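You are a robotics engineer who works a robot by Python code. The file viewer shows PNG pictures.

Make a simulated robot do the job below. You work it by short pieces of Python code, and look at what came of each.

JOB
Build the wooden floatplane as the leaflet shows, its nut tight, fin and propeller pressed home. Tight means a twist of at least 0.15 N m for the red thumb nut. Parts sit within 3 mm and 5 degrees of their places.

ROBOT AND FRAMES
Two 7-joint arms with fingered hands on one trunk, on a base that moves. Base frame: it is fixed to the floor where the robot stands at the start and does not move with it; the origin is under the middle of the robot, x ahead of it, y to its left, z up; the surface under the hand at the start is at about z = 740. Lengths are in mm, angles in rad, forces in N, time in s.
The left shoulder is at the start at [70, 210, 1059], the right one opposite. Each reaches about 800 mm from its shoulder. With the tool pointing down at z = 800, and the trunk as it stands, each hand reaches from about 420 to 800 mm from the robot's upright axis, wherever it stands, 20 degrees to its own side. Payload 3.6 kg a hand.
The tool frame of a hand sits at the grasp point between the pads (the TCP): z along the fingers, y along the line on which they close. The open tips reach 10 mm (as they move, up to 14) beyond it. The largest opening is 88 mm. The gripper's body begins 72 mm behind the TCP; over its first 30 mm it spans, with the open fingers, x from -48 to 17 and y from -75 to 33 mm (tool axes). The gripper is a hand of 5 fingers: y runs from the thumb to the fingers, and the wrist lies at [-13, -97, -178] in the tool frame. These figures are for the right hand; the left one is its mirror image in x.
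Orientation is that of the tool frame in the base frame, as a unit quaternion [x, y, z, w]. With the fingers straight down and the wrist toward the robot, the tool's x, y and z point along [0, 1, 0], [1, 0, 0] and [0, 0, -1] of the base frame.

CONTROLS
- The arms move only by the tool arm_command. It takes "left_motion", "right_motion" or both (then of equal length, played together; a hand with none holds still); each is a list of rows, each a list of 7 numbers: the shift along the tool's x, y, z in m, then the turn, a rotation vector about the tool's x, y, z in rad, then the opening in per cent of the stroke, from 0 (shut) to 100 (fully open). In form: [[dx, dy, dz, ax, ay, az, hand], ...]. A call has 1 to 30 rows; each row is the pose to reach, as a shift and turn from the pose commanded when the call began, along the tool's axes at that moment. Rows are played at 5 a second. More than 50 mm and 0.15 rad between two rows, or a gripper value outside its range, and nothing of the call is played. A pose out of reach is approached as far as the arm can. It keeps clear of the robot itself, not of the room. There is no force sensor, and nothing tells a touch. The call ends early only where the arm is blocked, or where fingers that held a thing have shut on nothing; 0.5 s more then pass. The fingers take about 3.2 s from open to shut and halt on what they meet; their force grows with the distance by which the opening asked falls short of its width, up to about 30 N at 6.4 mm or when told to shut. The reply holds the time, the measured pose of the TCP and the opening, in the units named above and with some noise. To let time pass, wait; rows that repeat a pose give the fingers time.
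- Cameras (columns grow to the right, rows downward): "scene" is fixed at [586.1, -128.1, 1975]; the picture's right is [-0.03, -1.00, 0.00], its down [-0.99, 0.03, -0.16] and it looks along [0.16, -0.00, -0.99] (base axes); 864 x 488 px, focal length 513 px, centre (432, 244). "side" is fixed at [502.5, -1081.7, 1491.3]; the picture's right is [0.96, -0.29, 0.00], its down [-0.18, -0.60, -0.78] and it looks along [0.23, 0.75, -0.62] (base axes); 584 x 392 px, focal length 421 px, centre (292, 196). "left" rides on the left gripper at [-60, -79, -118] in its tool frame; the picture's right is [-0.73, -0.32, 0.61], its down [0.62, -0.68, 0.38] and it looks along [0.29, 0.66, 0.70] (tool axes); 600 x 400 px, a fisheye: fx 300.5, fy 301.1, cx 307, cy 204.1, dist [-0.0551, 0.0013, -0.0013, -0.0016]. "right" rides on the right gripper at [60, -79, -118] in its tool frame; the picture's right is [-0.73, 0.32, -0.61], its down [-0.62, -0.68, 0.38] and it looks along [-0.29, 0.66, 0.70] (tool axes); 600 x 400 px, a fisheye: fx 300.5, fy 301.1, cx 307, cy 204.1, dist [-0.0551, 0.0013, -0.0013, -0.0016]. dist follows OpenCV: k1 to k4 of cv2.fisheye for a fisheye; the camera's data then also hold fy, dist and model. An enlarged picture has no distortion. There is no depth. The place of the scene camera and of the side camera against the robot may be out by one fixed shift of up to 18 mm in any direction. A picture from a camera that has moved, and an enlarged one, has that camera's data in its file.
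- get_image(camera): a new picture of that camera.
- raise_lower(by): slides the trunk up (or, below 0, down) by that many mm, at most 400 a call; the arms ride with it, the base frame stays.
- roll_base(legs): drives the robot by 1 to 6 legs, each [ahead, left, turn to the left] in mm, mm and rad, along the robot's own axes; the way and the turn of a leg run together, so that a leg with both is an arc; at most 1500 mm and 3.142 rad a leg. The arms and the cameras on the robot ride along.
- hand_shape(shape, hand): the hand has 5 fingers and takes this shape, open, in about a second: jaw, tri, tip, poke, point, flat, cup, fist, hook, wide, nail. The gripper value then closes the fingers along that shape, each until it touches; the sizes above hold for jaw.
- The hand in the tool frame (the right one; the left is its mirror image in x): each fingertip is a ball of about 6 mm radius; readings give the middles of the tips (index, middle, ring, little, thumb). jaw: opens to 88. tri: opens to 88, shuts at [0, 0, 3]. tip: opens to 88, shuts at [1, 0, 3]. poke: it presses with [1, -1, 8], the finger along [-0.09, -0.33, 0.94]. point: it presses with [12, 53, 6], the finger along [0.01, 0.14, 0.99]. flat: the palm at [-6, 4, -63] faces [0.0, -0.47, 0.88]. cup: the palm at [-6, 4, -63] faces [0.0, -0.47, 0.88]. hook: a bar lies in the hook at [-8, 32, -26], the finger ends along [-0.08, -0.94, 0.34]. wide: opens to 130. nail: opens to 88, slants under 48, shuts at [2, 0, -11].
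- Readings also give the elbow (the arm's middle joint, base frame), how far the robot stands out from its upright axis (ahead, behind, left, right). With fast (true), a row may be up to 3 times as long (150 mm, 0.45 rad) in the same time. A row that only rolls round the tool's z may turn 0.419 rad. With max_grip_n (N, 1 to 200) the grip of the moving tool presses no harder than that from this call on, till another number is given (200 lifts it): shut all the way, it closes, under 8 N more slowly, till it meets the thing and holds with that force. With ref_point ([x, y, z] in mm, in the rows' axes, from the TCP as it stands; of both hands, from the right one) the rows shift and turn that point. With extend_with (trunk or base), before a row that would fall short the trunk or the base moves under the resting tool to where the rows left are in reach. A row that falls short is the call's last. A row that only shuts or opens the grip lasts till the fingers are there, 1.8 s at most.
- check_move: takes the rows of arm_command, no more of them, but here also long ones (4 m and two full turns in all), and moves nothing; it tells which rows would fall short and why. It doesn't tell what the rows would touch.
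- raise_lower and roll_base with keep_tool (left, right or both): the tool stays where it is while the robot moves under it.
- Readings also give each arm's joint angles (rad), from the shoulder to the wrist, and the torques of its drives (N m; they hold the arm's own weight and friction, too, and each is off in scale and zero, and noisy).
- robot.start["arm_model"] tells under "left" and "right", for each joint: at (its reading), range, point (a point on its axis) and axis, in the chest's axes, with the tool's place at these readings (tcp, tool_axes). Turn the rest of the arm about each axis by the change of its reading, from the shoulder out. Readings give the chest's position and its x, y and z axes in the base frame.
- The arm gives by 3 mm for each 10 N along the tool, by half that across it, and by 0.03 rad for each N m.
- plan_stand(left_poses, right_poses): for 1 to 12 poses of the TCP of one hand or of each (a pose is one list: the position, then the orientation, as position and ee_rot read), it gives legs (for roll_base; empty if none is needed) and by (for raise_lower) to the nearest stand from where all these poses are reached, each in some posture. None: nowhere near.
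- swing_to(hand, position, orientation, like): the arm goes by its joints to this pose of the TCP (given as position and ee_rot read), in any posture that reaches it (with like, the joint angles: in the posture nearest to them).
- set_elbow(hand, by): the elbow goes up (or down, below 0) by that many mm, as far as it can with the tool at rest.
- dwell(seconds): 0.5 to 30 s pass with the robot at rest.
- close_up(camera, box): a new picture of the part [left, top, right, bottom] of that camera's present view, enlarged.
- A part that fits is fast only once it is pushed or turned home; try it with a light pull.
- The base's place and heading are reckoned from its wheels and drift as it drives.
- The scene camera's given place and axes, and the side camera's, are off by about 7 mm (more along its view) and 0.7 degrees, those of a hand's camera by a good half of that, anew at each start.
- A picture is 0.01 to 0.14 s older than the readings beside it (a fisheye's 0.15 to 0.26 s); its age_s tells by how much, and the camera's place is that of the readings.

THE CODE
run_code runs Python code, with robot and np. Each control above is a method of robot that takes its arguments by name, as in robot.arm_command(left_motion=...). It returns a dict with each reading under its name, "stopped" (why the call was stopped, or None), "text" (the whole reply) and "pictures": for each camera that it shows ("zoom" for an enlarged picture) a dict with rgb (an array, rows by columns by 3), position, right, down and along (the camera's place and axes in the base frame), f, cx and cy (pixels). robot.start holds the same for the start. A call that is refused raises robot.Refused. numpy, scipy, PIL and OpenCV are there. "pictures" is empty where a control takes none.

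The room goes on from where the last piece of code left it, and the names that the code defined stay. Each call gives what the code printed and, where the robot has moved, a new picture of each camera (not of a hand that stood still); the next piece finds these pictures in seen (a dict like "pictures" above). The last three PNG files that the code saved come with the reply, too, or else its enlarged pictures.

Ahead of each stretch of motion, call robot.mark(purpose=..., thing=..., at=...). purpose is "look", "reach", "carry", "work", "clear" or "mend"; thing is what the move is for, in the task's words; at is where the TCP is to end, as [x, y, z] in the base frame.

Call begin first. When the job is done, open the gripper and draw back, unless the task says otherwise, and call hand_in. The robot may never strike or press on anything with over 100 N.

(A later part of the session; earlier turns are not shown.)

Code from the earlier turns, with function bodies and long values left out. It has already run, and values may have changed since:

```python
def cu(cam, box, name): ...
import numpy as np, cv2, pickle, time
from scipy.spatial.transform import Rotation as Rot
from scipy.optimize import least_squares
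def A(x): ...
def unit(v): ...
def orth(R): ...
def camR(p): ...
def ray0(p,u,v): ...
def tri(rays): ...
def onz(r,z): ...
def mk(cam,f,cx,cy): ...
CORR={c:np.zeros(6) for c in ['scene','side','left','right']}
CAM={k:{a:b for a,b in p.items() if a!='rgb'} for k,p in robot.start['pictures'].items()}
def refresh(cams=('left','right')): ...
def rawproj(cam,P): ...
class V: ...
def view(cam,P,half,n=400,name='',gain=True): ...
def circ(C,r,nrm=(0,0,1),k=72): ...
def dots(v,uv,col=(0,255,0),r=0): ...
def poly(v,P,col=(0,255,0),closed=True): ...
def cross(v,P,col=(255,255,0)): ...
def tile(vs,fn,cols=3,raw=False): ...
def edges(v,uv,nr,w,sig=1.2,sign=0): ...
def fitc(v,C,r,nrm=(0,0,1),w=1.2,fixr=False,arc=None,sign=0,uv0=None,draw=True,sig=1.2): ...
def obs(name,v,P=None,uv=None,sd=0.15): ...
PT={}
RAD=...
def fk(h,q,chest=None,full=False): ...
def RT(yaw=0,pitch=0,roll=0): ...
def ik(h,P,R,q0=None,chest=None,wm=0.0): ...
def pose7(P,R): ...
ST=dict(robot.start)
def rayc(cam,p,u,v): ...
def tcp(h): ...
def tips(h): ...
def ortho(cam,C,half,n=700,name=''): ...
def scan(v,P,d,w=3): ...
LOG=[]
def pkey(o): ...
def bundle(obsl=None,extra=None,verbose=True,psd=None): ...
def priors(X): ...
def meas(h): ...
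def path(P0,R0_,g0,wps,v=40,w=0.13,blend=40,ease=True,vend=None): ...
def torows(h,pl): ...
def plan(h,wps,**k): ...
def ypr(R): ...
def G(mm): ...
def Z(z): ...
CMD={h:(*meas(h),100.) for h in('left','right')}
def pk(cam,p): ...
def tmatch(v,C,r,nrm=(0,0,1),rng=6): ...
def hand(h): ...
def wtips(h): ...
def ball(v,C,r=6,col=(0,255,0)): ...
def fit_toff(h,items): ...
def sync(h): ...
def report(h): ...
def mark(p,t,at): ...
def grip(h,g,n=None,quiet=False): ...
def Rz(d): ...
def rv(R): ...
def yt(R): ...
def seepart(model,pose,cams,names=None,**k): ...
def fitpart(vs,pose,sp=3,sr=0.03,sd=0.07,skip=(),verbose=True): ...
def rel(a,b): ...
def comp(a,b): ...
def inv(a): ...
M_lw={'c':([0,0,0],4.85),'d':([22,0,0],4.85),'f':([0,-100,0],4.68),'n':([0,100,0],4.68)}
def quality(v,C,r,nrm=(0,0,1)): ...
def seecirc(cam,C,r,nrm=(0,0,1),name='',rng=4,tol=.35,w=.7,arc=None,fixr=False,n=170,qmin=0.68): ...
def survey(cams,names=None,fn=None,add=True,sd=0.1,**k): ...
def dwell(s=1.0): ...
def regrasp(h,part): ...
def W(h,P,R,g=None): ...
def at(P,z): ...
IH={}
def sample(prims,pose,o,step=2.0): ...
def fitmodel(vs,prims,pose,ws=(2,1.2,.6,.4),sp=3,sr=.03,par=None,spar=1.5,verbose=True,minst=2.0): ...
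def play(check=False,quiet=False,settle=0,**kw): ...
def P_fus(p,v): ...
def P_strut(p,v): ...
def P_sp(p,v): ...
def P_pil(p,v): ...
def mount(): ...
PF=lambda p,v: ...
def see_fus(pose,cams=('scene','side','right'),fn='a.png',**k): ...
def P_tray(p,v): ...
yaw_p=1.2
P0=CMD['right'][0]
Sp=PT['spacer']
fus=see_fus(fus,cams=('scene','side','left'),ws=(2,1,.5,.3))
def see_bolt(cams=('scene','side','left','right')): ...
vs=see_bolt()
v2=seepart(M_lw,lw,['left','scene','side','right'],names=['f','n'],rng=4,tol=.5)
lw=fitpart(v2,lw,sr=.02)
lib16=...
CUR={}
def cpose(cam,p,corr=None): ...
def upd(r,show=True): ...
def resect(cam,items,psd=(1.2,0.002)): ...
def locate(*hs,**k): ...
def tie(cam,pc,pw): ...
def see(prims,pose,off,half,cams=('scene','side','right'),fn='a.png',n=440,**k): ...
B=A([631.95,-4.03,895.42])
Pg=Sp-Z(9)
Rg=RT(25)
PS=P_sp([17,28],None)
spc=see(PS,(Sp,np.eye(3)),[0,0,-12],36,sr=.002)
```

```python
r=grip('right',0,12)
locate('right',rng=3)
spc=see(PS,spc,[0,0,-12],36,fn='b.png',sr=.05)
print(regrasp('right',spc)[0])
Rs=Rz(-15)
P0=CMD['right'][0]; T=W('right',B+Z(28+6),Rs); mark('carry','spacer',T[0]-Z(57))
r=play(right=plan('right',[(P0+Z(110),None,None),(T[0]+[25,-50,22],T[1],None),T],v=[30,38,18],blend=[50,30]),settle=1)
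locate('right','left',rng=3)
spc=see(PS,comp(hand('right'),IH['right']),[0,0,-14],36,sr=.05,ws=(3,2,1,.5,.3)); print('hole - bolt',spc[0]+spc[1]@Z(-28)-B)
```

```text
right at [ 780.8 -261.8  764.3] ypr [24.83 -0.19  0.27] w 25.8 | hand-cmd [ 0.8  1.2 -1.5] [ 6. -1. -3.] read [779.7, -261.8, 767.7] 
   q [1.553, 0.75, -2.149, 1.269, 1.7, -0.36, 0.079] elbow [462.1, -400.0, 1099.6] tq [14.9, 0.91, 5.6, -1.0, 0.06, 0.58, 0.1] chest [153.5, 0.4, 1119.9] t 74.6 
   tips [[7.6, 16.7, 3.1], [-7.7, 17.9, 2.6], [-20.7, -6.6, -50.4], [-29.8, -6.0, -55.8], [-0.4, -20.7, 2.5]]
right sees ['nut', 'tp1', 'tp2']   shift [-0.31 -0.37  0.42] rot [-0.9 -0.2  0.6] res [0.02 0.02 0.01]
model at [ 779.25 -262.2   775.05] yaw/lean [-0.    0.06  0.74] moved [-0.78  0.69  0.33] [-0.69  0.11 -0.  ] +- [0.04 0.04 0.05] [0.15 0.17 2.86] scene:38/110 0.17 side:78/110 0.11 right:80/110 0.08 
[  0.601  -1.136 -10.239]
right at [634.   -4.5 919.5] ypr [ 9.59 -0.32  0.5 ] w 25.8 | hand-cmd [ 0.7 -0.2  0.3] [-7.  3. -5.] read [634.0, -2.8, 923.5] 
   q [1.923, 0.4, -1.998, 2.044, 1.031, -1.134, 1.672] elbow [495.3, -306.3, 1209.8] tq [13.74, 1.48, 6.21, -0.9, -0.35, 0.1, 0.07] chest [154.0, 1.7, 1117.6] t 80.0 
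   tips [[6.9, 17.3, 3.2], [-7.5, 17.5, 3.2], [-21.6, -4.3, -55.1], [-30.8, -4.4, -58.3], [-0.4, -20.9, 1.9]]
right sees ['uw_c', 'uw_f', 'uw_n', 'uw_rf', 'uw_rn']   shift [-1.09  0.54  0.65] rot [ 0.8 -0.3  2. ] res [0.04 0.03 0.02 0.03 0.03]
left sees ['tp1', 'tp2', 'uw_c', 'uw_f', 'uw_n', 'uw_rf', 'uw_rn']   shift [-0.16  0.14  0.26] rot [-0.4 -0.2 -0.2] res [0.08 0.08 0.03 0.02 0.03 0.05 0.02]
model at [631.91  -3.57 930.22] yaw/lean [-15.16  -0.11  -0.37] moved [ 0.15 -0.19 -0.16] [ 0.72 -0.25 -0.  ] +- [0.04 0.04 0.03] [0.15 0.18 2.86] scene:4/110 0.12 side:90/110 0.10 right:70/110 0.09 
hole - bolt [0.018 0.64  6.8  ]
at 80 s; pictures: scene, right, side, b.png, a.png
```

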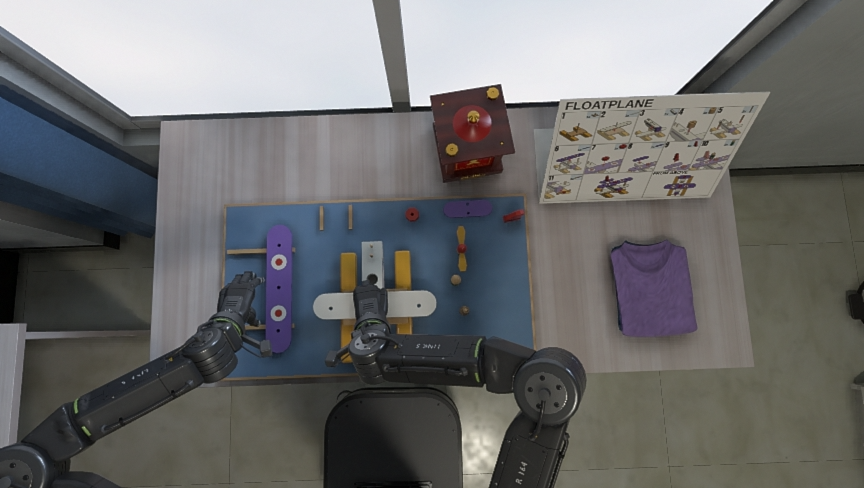

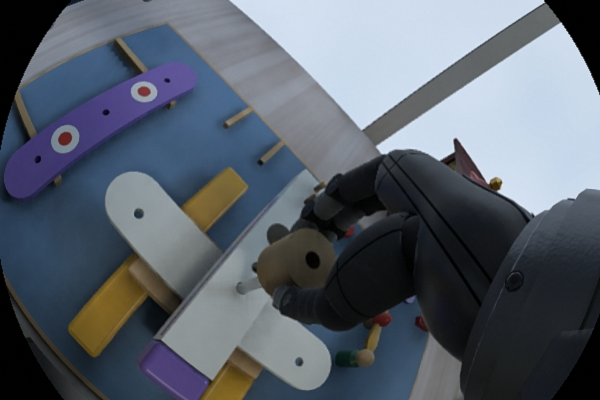

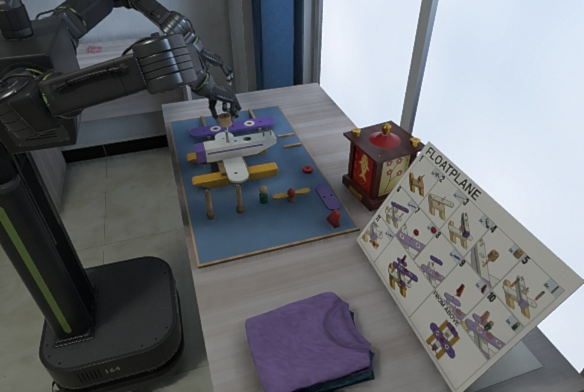

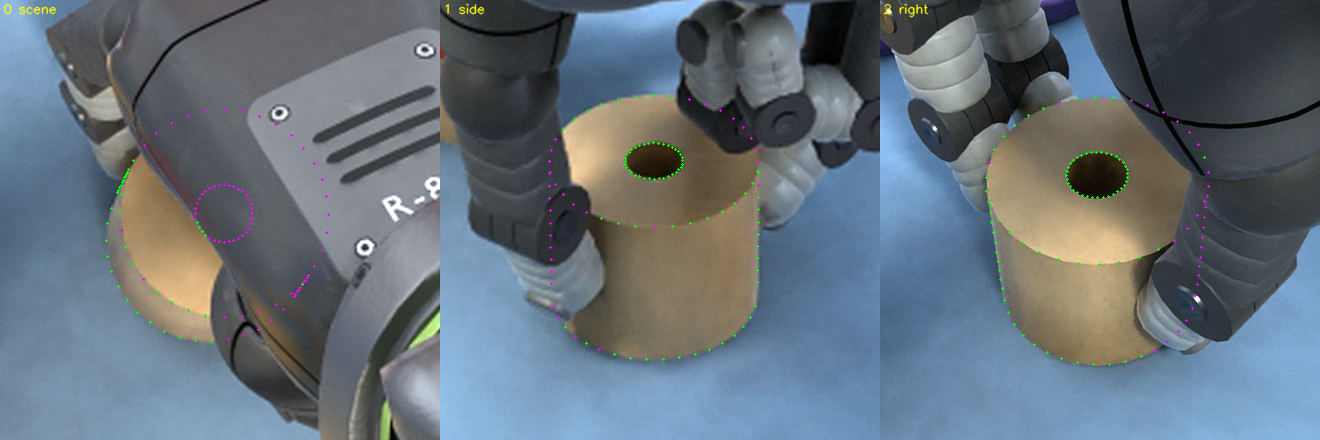

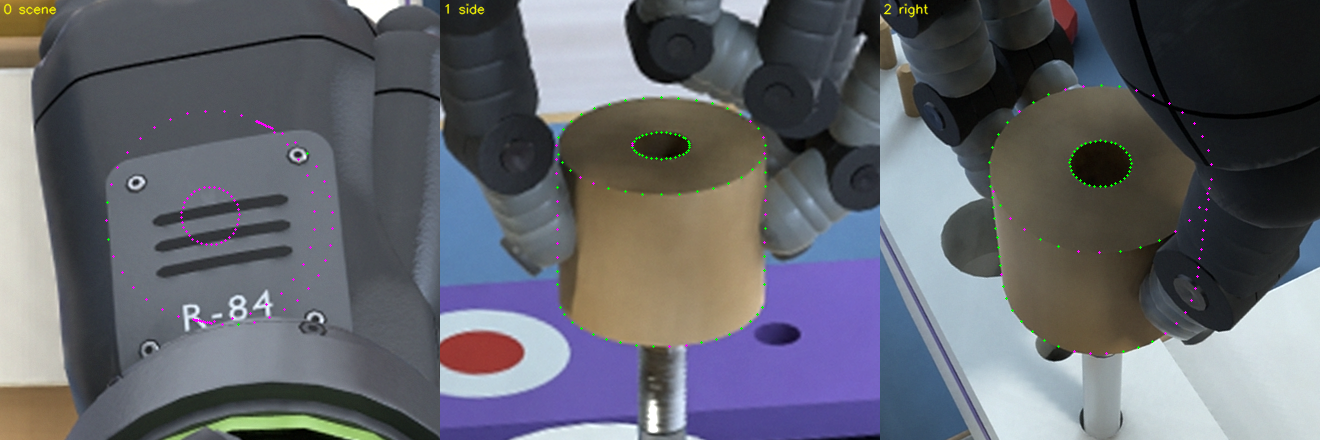

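```python
regrasp('right',spc); Rs=Rz(yt(spc[1])[0])
r=play(right=plan('right',[W('right',B+[0,.2,28+2.5],Rs),W('right',B+[0,.2,28-7],Rs)],v=3.2,blend=0))
locate('right',rng=3)
spc=see(PS,comp(hand('right'),IH['right']),[0,0,-14],36,cams=('side','right'),sr=.05,ws=(3,2,1,.5,.3)); print('hole - bolt',spc[0]+spc[1]@Z(-28)-B)
```

```text
right at [634.   -4.9 906.8] ypr [ 9.65 -0.44  0.64] w 25.8 | hand-cmd [ 1.  -0.9  0.5] [ 8. -3. -1.] read [634.0, -3.8, 909.5] 
   q [1.892, 0.396, -2.012, 2.04, 0.991, -1.129, 1.689] elbow [502.9, -304.4, 1198.0] tq [12.84, 0.7, 5.73, -0.71, -0.48, 0.03, 0.14] chest [154.0, 1.6, 1117.6] t 81.4 
   tips [[6.9, 17.3, 3.2], [-7.5, 17.5, 3.2], [-21.6, -4.3, -55.1], [-30.8, -4.4, -58.3], [-0.4, -20.9, 1.9]]
right sees ['uw_c', 'uw_f', 'uw_n', 'uw_rf', 'uw_rn']   shift [-0.48  0.22  0.51] rot [0.4 0.4 0.5] res [0.01 0.03 0.03 0.04 0.03]
model at [632.46  -4.6  917.  ] yaw/lean [-15.19   0.02  -0.61] moved [ 0.06 -0.13 -0.35] [0.1  0.18 0.  ] +- [0.04 0.04 0.03] [0.16 0.18 2.86] side:90/110 0.10 right:75/110 0.07 
hole - bolt [ 0.502 -0.273 -6.423]
at 81 s; pictures: scene, right, side, a.png
```

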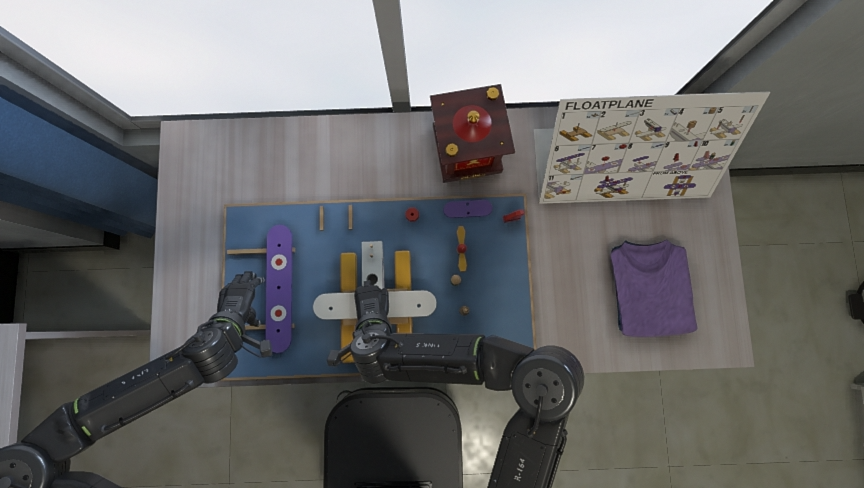

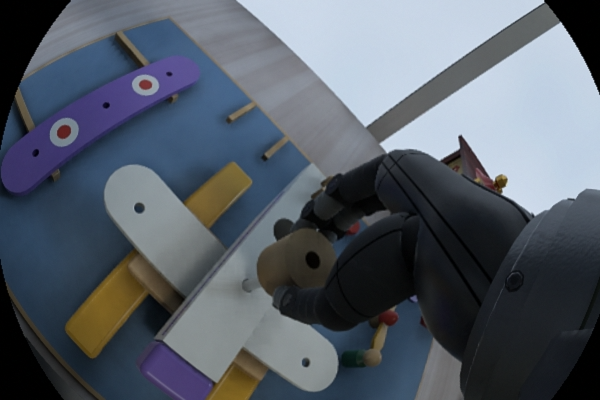

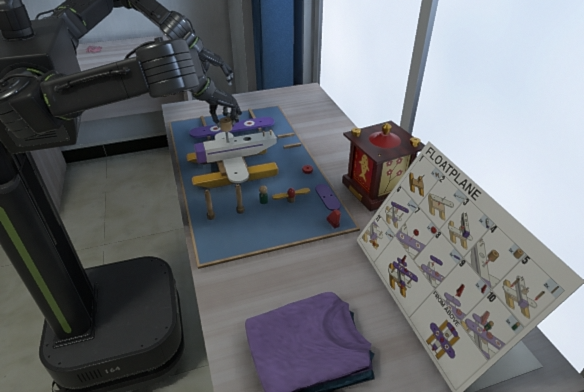

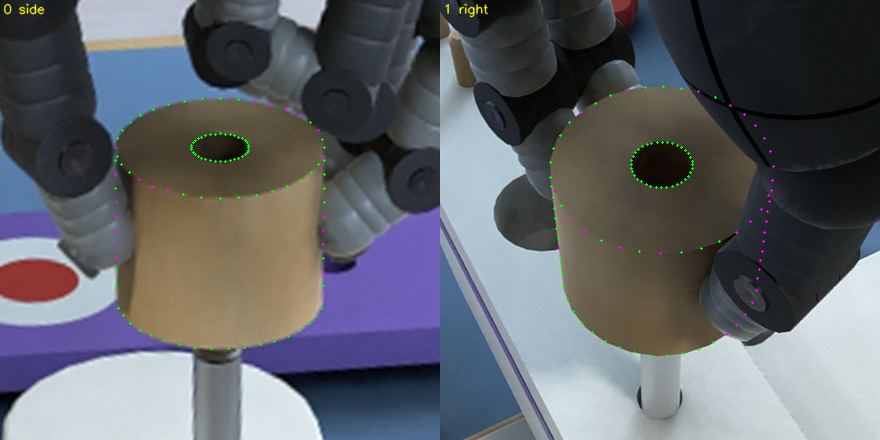

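```python
regrasp('right',spc)
r=play(right=plan('right',[W('right',at(B,908),Rs),W('right',at(B,872.3),Rs)],v=[6,11],blend=0),quiet=True)
mark('clear','spacer',at(B,920))
r=grip('right',G(48),quiet=True)
PST=P_strut([7,5.4,7],None)
sB=see(PST,(A([620.7,-209.5,831.1]),np.eye(3)),[0,0,-28],48,cams=('scene','side'),fn=None,ws=(2,1,.5,.3))
Pg=sB[0]-Z(13); Rg=RT(40); P0=CMD['right'][0]
mark('reach','strut',Pg)
r=play(right=plan('right',[(at(P0,935),None,None),([622,-130,925],RT(30),G(44)),(at(Pg,900),Rg,G(38)),(at(Pg,853),Rg,G(36))],v=[25,40,35,18],blend=[25,40,25]),settle=.5)
locate('right','left',rng=3); report('right')
spc=see(PS,(at(B,872),np.eye(3)),[0,0,-14],36,cams=('scene','side','left'),sr=.01,fn='b.png')
sB=see(PST,sB,[0,0,-28],48,cams=('side','right'),ws=(2,1,.5,.3))
```

```text
model at [ 620.89 -209.5   831.15] yaw/lean [ 0.   -0.09  0.56] moved [0.19 0.   0.05] [-0.56 -0.09 -0.  ] +- [0.03 0.05 0.07] [0.13 0.06 1.72] scene:102/148 0.13 side:94/148 0.11 
right at [ 622.3 -208.4  851.5] ypr [40.05  0.51 -0.06] w 36.6 | hand-cmd [ 1.4  1.1 -1.5] [-7.  6.  1.] read [622.7, -208.1, 854.2] 
   q [1.829, 1.141, -2.159, 2.086, 1.244, -0.6, 0.384] elbow [366.3, -476.8, 1137.1] tq [10.0, -1.15, 6.11, 0.19, -0.03, 0.54, 0.09] chest [153.9, 0.2, 1116.2] t 88.8 
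   tips [[8.3, 24.3, 3.4], [-6.5, 24.2, 3.2], [-21.1, -5.8, -47.1], [-31.6, -6.1, -53.1], [0.1, -25.6, 2.6]]
right sees ['nut']   shift [ 0.16 -0.14  0.17] rot [-0.  -0.3 -0.2] res [0.]
left sees ['tp1', 'tp2', 'uw_c', 'uw_f', 'uw_n', 'uw_rf', 'uw_rn']   shift [ 0.51 -1.07 -0.57] rot [0.9 0.3 0.4] res [0.02 0.02 0.03 0.01 0.02 0.05 0.  ]
right at [ 622.5 -208.6  851.7] ypr [40.03  0.5  -0.07] w 36.6 | hand-cmd [ 1.6  0.9 -1.3] [-7.  6.  1.] read [622.7, -208.1, 854.2] 
   q [1.829, 1.141, -2.159, 2.086, 1.244, -0.6, 0.384] elbow [366.3, -476.8, 1137.1] tq [10.0, -1.15, 6.11, 0.19, -0.03, 0.54, 0.09] chest [153.9, 0.2, 1116.2] t 88.8 
   tips [[8.3, 24.3, 3.4], [-6.5, 24.2, 3.2], [-21.1, -5.8, -47.1], [-31.6, -6.1, -53.1], [0.1, -25.6, 2.6]]
model at [631.19  -3.62 871.95] yaw/lean [-0.   -0.08 -0.13] moved [-0.76  0.41 -0.05] [ 0.13 -0.08 -0.  ] +- [0.03 0.03 0.05] [0.13 0.12 0.57] scene:95/110 0.08 side:22/110 0.10 left:88/110 0.08 
model at [ 621.01 -209.14  830.87] yaw/lean [ 0.   -0.   -0.09] moved [ 0.12  0.36 -0.28] [0.66 0.09 0.  ] +- [0.04 0.04 0.05] [0.07 0.08 1.72] side:104/148 0.08 right:97/148 0.11
at 89 s; pictures: scene, right, side, b.png, a.png
```

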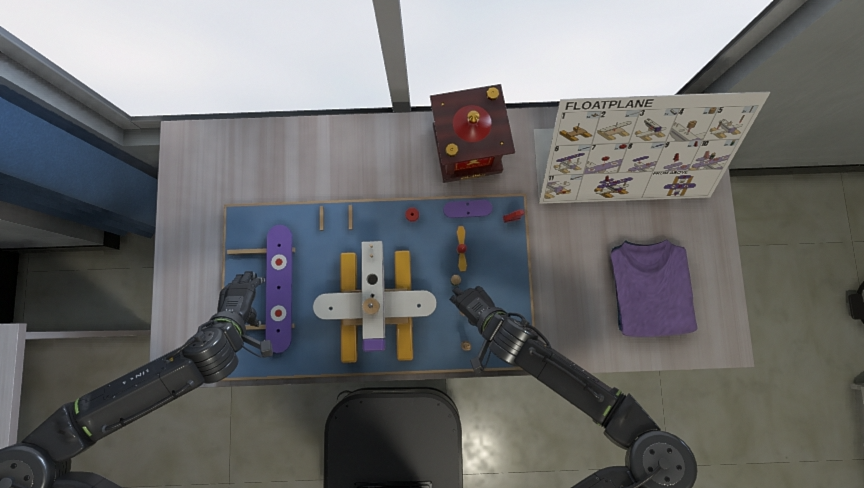

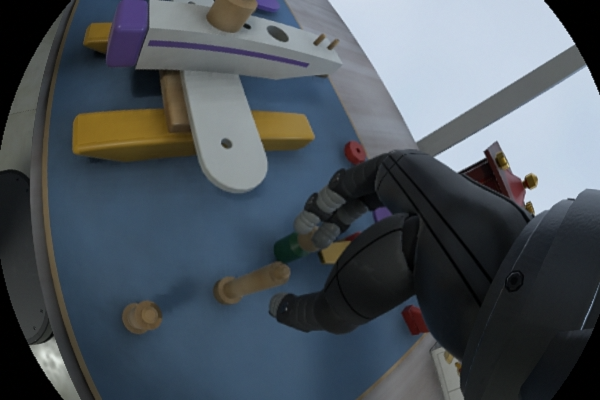

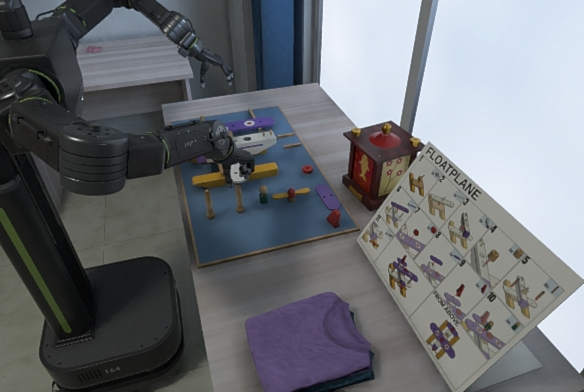

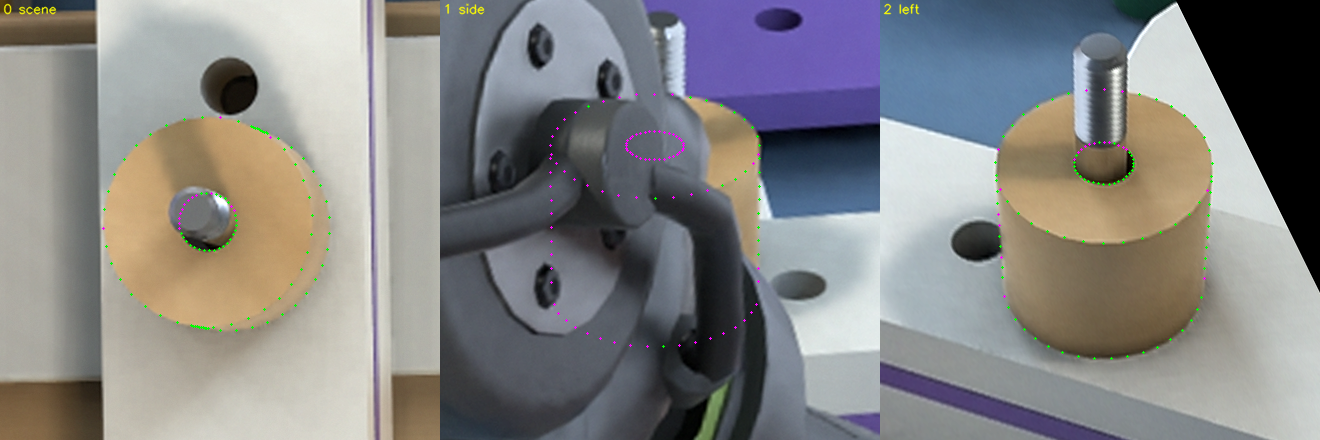

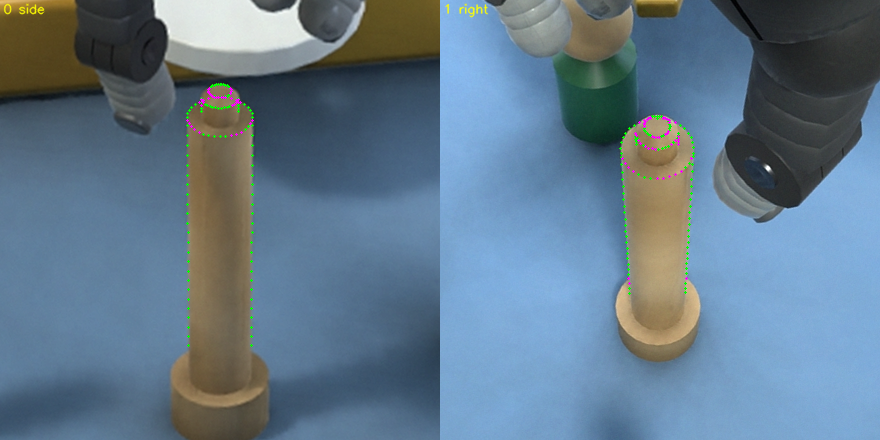

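```python
v2=seepart(M_lw,lw,['left','scene','side','right'],names=['f','n'],rng=2,tol=.5); lw=fitpart(v2,lw,sr=.02)
PT['wf']=lw[0]+lw[1]@A([0,-100,0]); PT['wn']=lw[0]+lw[1]@A([0,100,0]); RAD['wf']=RAD['wn']=4.72; print(PT['wf'],PT['wn'])
fus=see_fus((at(fus[0],844),Rz(1.04)),cams=('scene','left'),ws=(1,.5,.3),sr=.002,fn='b.png')
PT['cockpit']=fus[0]+fus[1]@A([58,0,0]); RAD['cockpit']=12.72
locate('right',rng=3); sync('right')
Pg=sB[0]-Z(13)-Rg@A([.4,-.2,0])
r=play(right=plan('right',[(Pg,Rg,G(34))],v=13),quiet=True)
locate('right',rng=3); report('right')
r=grip('right',0,12)
locate('right',rng=3)
sB=see(PST,sB,[0,0,-28],48,cams=('side','right'),ws=(2,1,.5,.3))
```

```text
part at [631.24  -3.93 799.42] yaw/lean [ 0.94 -0.    0.04] moved [ 0.    0.02 -0.04] [-0.02 -0.    0.01] +- [0.04 0.04 0.11] [0.07 1.15 0.02] res [0.08 0.24 0.11 0.16 0.04]
[ 632.887 -103.916  799.498] [629.603  96.057 799.345]
model at [632.77  -4.15 843.87] yaw/lean [ 0.99  0.04 -0.01] moved [-0.05 -0.02 -0.13] [ 0.01  0.04 -0.05] +- [0.02 0.02 0.05] [0.07 0.03 0.02] scene:87/320 0.08 left:53/320 0.07 scene:153/320 0.07 left:193/320 0.07 
right sees ['nut', 'wf', 'cockpit']   shift [ 0.09 -0.14  0.45] rot [-0.7 -0.   0. ] res [0.02 0.03 0.03]
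right sees ['nut', 'wf', 'cockpit']   shift [-0.28 -0.19  1.77] rot [ 0.5 -0.2 -0.1] res [0.02 0.02 0.03]
right at [ 620.5 -209.2  819.1] ypr [40.07 -0.13  0.01] w 34.9 | hand-cmd [-0.9  0.1  1.2] [ 2. -2.  1.] read [621.3, -208.5, 819.6] 
   q [1.726, 1.126, -2.161, 2.054, 1.119, -0.527, 0.45] elbow [372.8, -476.9, 1126.6] tq [9.71, -0.65, 6.17, 0.62, -0.1, 0.5, 0.13] chest [154.0, 0.3, 1116.2] t 89.9 
   tips [[7.8, 22.5, 2.9], [-7.0, 22.8, 3.3], [-21.1, -5.8, -47.1], [-31.6, -6.1, -53.1], [0.6, -24.8, 3.1]]
right at [ 620.6 -209.1  817.4] ypr [40.09 -0.11 -0.05] w 6.1 | hand-cmd [-0.8  0.3 -0.5] [ 1. -2.  2.] read [621.2, -208.5, 819.8] 
   q [1.726, 1.126, -2.161, 2.054, 1.117, -0.527, 0.452] elbow [372.8, -476.9, 1126.6] tq [10.16, -0.3, 6.06, 0.53, 0.01, 0.53, 0.08] chest [153.9, 0.2, 1116.2] t 91.9 
   tips [[8.0, 7.2, 2.9], [-7.7, 8.2, 3.0], [-20.4, -6.0, -51.6], [-30.1, -6.2, -55.2], [1.0, -11.2, 1.9]]
right sees ['nut', 'wf', 'cockpit']   shift [0.08 0.3  0.61] rot [0.2 0.  0. ] res [0.01 0.01 0.01]
model at [ 621.34 -209.25  831.35] yaw/lean [ 0.    0.78 -0.01] moved [ 0.33 -0.11  0.48] [-0.09  0.79  0.  ] +- [0.05 0.04 0.05] [0.07 0.07 1.72] side:83/148 0.11 right:80/148 0.08
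at 92 s; pictures: scene, right, side, b.png, a.png
```

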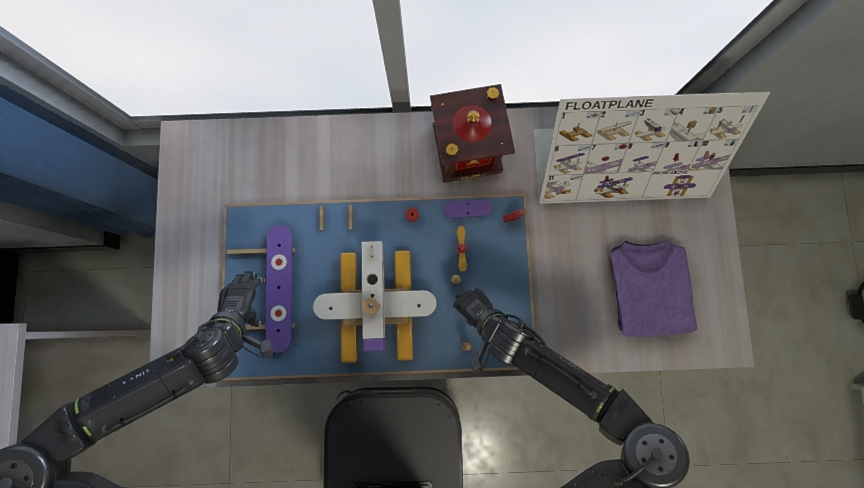

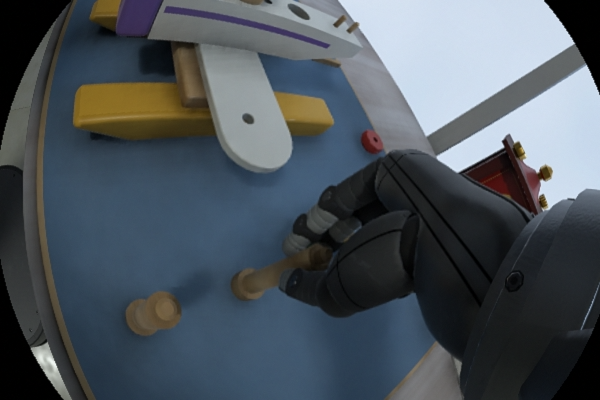

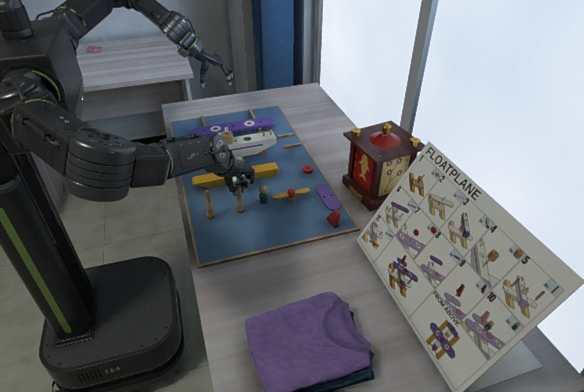

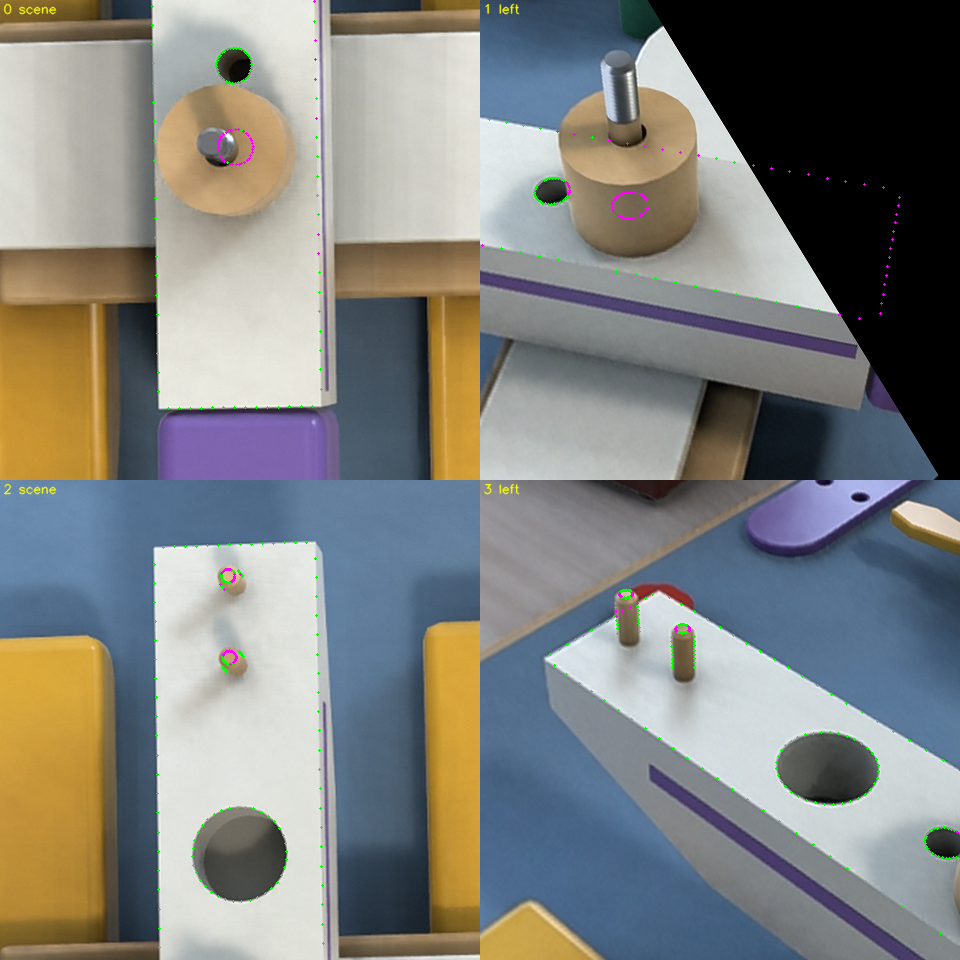

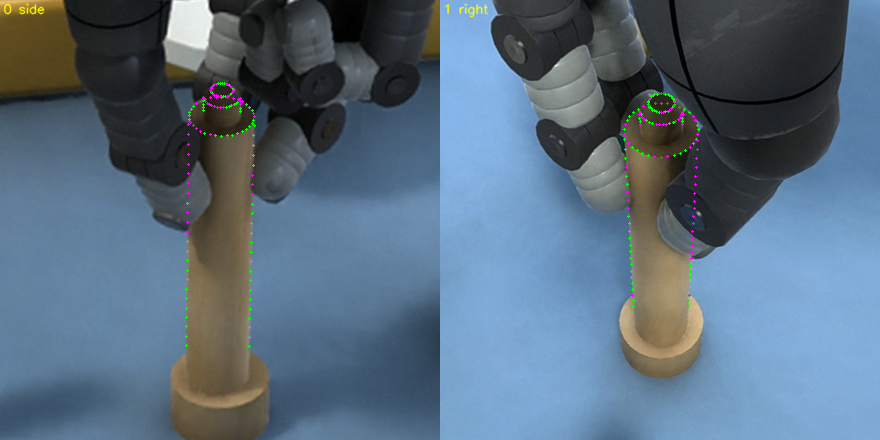

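```python
print(regrasp('right',sB)[0])
mark('carry','strut',PT['wn']+Z(59))
P0=CMD['right'][0]
r=play(right=plan('right',[(P0+Z(14),None,None),(P0+Z(45),None,None)],v=[6,16],blend=0),settle=.5)
locate('right',rng=3)
def P_strut2(p,v):
    L,lp=p
    return [('cyl',[0,0,-L+1],[0,0,-24],7.0,24),('circ',[0,0,0],7.0),('circ',[0,0,5.4],4.0,None,1),('circ',[0,0,7],2.4),('circ',[0,0,-L],7.0,None,1)]+([('cyl',[0,0,-L-4],[0,0,-L-lp],4.0,5)] if v.cam=='side' else [])
sB,pp=see(P_strut2,comp(hand('right'),IH['right']),[0,0,-38],55,cams=('side','right'),n=700,ws=(3,2,1,.5,.3),par=[72,6])
tile([view('side',at(sB[0],755),25,500),view('right',at(sB[0],755),25,500),view('side',sB[0]-Z(75),18,500)],'b.png')
```

```text
[ -0.825   0.188 -13.366]
right at [ 620.8 -207.8  864. ] ypr [40.01 -0.17 -0.  ] w 6.1 | hand-cmd [0.1 0.9 1. ] [ 1. -0. -2.] read [619.1, -206.9, 867.1] 
   q [1.829, 1.169, -2.121, 2.108, 1.265, -0.63, 0.367] elbow [362.1, -481.1, 1141.1] tq [9.6, -1.11, 6.22, 0.26, -0.02, 0.59, 0.13] chest [153.9, 0.2, 1116.2] t 94.2 
   tips [[8.0, 7.2, 2.9], [-7.7, 8.2, 3.0], [-21.1, -4.6, -55.2], [-30.8, -4.2, -58.8], [-0.6, -11.3, 2.7]]
right sees ['nut', 'uw_f', 'wf', 'wn', 'cockpit']   shift [-0.6  -0.7   0.06] rot [-0.3  0.1  1.5] res [0.05 0.05 0.04 0.05 0.02]
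model at [ 620.96 -209.18  877.79] yaw/lean [-0.    1.45  0.06] moved [ 0.19 -0.22  0.37] [-0.12  0.67  0.  ] +- [0.05 0.04 0.05] [0.06 0.06 1.72] side:101/166 0.10 right:108/156 0.07 par [72.14  6.  ] +- [0.11 1.5 ]
at 94 s; pictures: scene, right, side, a.png, b.png
```

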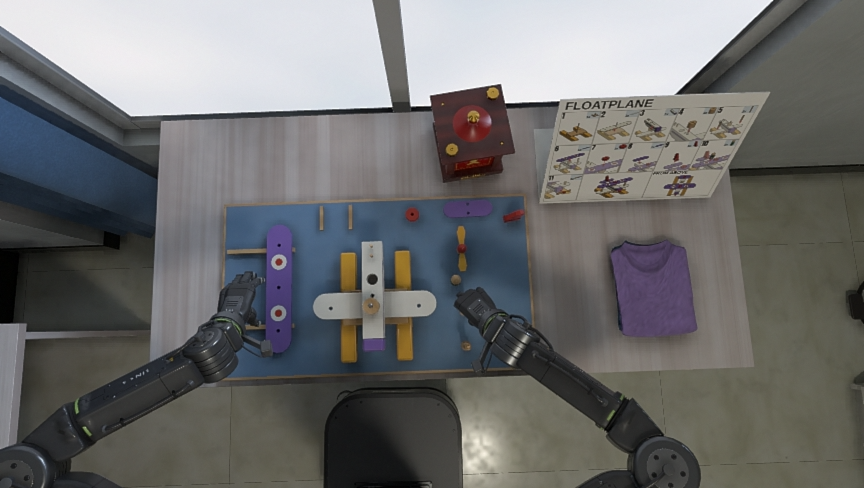

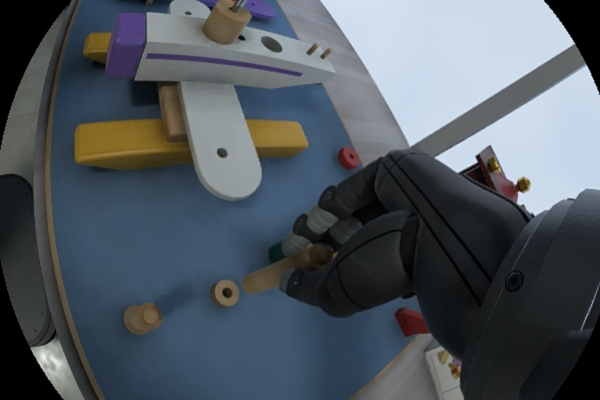

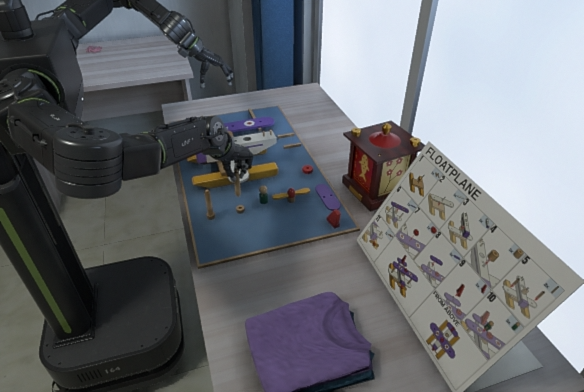

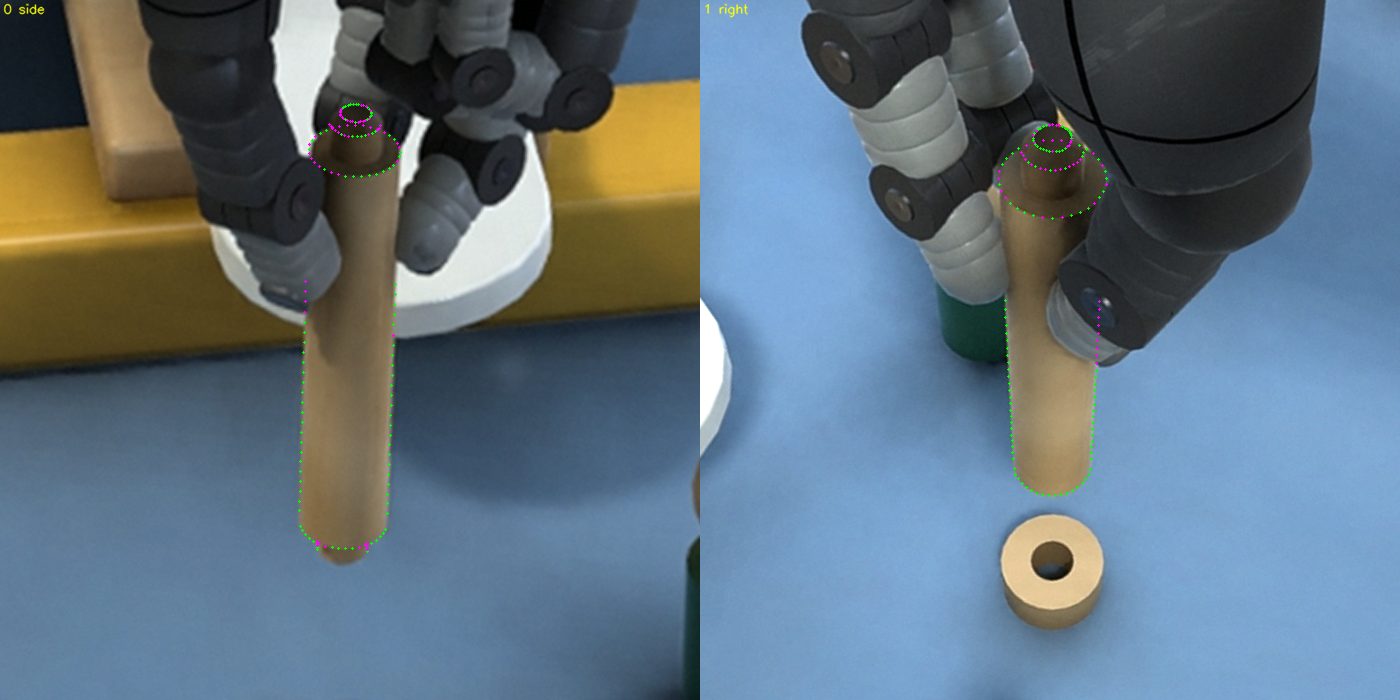

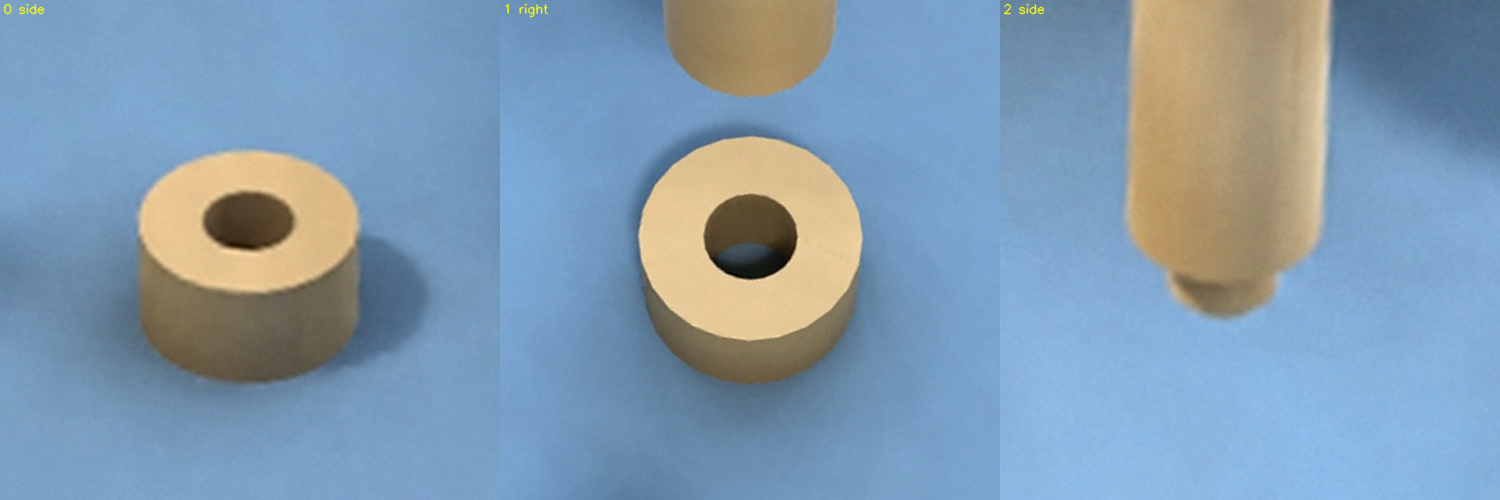

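```python
PH=[('circ',[0,0,0],11.0),('circ',[0,0,0],4.55)]
hB=see(PH,(A([620.9,-209.5,759]),np.eye(3)),[0,0,0],18,cams=('side','right'),fn=None,sr=.001); PT['hB']=hB[0]; RAD['hB']=11.0
PST2=lambda p,v:P_strut2([72,6],v)[:5]
regrasp('right',sB); Rs=Rz(35); Hn=at(PT['wn'],800)
T=W('right',Hn+Z(72+7+7),Rs)
pl=plan('right',[([596,-110,945],RT(50),None),([590,30,950],RT(66),None),(T[0]+Z(55),T[1],None),T],v=[36,36,30,16],blend=[50,40,30])
r=play(right=pl,settle=1)
locate('right','left',rng=3)
sB=see(PST2,comp(hand('right'),IH['right']),[0,0,-42],55,cams=('side','right','left'),n=560,ws=(3,2,1,.5,.3)); print('tip - hole',sB[0]+sB[1]@Z(-79)-Hn)
```

```text
model at [ 620.84 -209.23  758.85] yaw/lean [ 0.  0. -0.] moved [-0.06  0.27 -0.15] [0. 0. 0.] +- [0.03 0.04 0.05] [0.06 0.06 0.06] side:72/72 0.06 right:72/72 0.06 
right at [629.2  96.8 871.8] ypr [74.73 -1.39 -0.84] w 6.6 | hand-cmd [ 0.4  0.4 -0.4] [ 2.  1. -6.] read [629.2, 96.7, 874.7] 
   q [1.676, 0.281, -1.909, 1.667, 1.562, -0.586, 0.099] elbow [521.8, -268.5, 1138.9] tq [14.59, 0.93, 6.77, -0.51, 0.06, 0.58, 0.09] chest [153.5, 1.8, 1119.0] t 99.5 
   tips [[6.2, 7.5, 3.6], [-9.2, 8.9, 3.2], [-22.2, -2.7, -55.4], [-30.8, -4.2, -58.8], [-1.0, -9.8, 2.3]]
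right sees ['uw_c', 'uw_n', 'uw_rn']   shift [-0.62  0.19  0.19] rot [0.2 0.2 0.5] res [0.01 0.02 0.02]
left sees ['uw_c', 'uw_f', 'uw_n', 'uw_rf', 'uw_rn']   shift [ 0.38 -1.   -0.03] rot [-0.8  0.1 -0.1] res [0.02 0.03 0.03 0.03 0.03]
model at [629.94  97.06 885.58] yaw/lean [34.66  0.25  0.4 ] moved [ 0.59  0.39 -0.17] [-0.5  0.2  0. ] +- [0.04 0.03 0.05] [0.05 0.05 1.72] side:54/156 0.17 right:94/156 0.16 left:90/156 0.09 
tip - hole [-0.006  0.46   6.586]
at 99 s; pictures: scene, right, side, a.png
```

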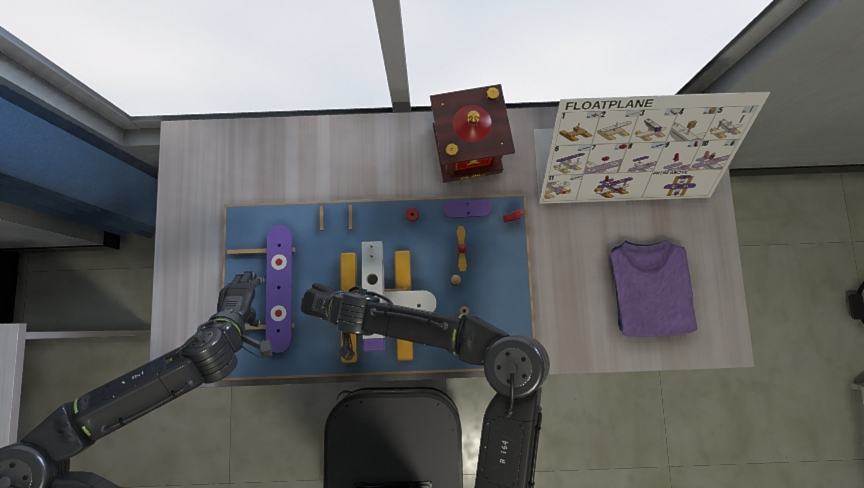

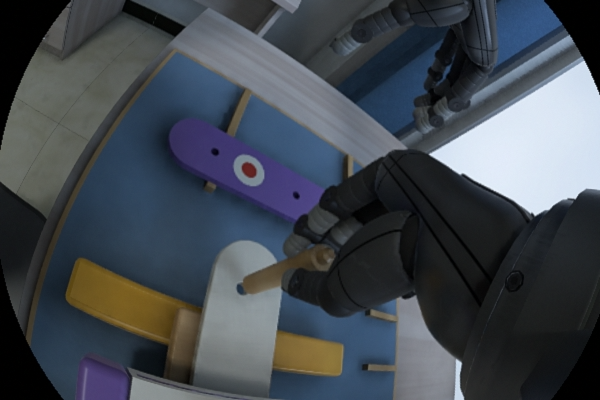

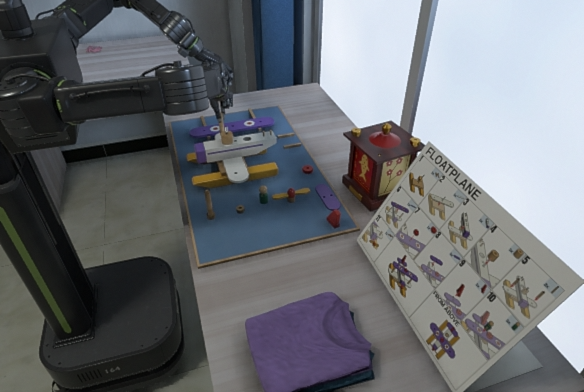

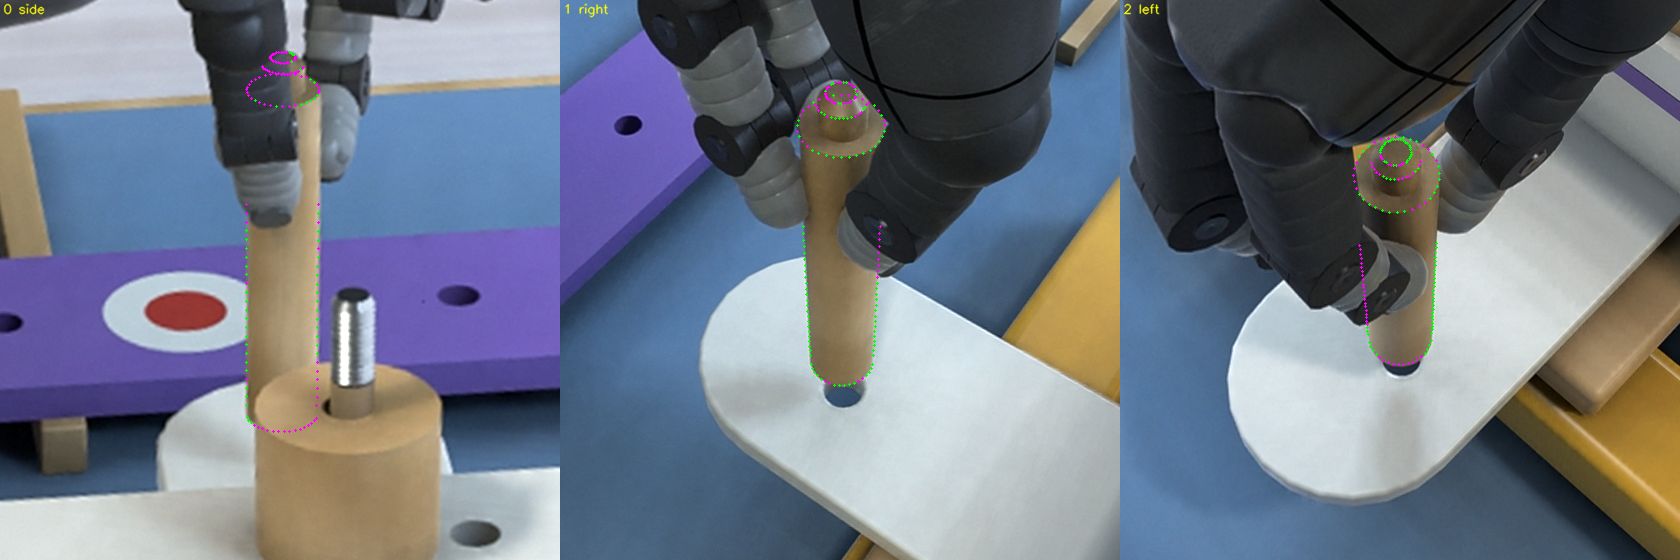

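```python
regrasp('right',sB); Rs=Rz(yt(sB[1])[0])
r=play(right=plan('right',[W('right',Hn+Z(79+2),Rs),W('right',Hn+Z(72),Rs)],v=3.0,blend=0),settle=.5)
locate('right','left',rng=3)
sB=see(PST2,comp(hand('right'),IH['right']),[0,0,-42],55,cams=('side','right','left'),n=560,ws=(3,2,1,.5,.3)); print('shoulder - hole',sB[0]+sB[1]@Z(-72)-Hn)
```

```text
right at [629.5  94.6 863.3] ypr [75.27 -1.98 -0.77] w 6.8 | hand-cmd [ 1.2 -1.5  4.9] [3. 2. 9.] read [629.3, 95.9, 866.8] 
   q [1.649, 0.29, -1.911, 1.66, 1.557, -0.571, 0.072] elbow [522.0, -269.3, 1131.1] tq [10.51, 0.73, 2.63, 0.18, 0.08, -0.31, 0.04] chest [153.1, 0.4, 1118.0] t 101.4 
   tips [[6.8, 4.5, 1.9], [-7.8, 9.1, 3.2], [-22.2, -2.7, -55.4], [-30.8, -4.2, -58.8], [-1.7, -11.3, 1.7]]
right sees ['uw_c', 'uw_n', 'uw_rn']   shift [-0.71  0.3  -0.08] rot [0.1 0.4 0.6] res [0.01 0.01 0.02]
left sees ['uw_c', 'uw_f', 'uw_n', 'uw_rf', 'uw_rn']   shift [ 0.3  -0.99 -0.03] rot [-0.8  0.1 -0.1] res [0.01 0.03 0.03 0.03 0.03]
model at [630.98  94.03 876.04] yaw/lean [35.26  3.47 -1.02] moved [ 0.89 -0.87 -0.74] [0.84 3.31 0.01] +- [0.07 0.09 0.1 ] [0.11 0.08 1.72] side:23/156 0.15 right:33/156 0.15 left:57/156 0.11 
shoulder - hole [-2.986 -0.752  4.182]
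at 101 s; pictures: scene, right, side, a.png
```

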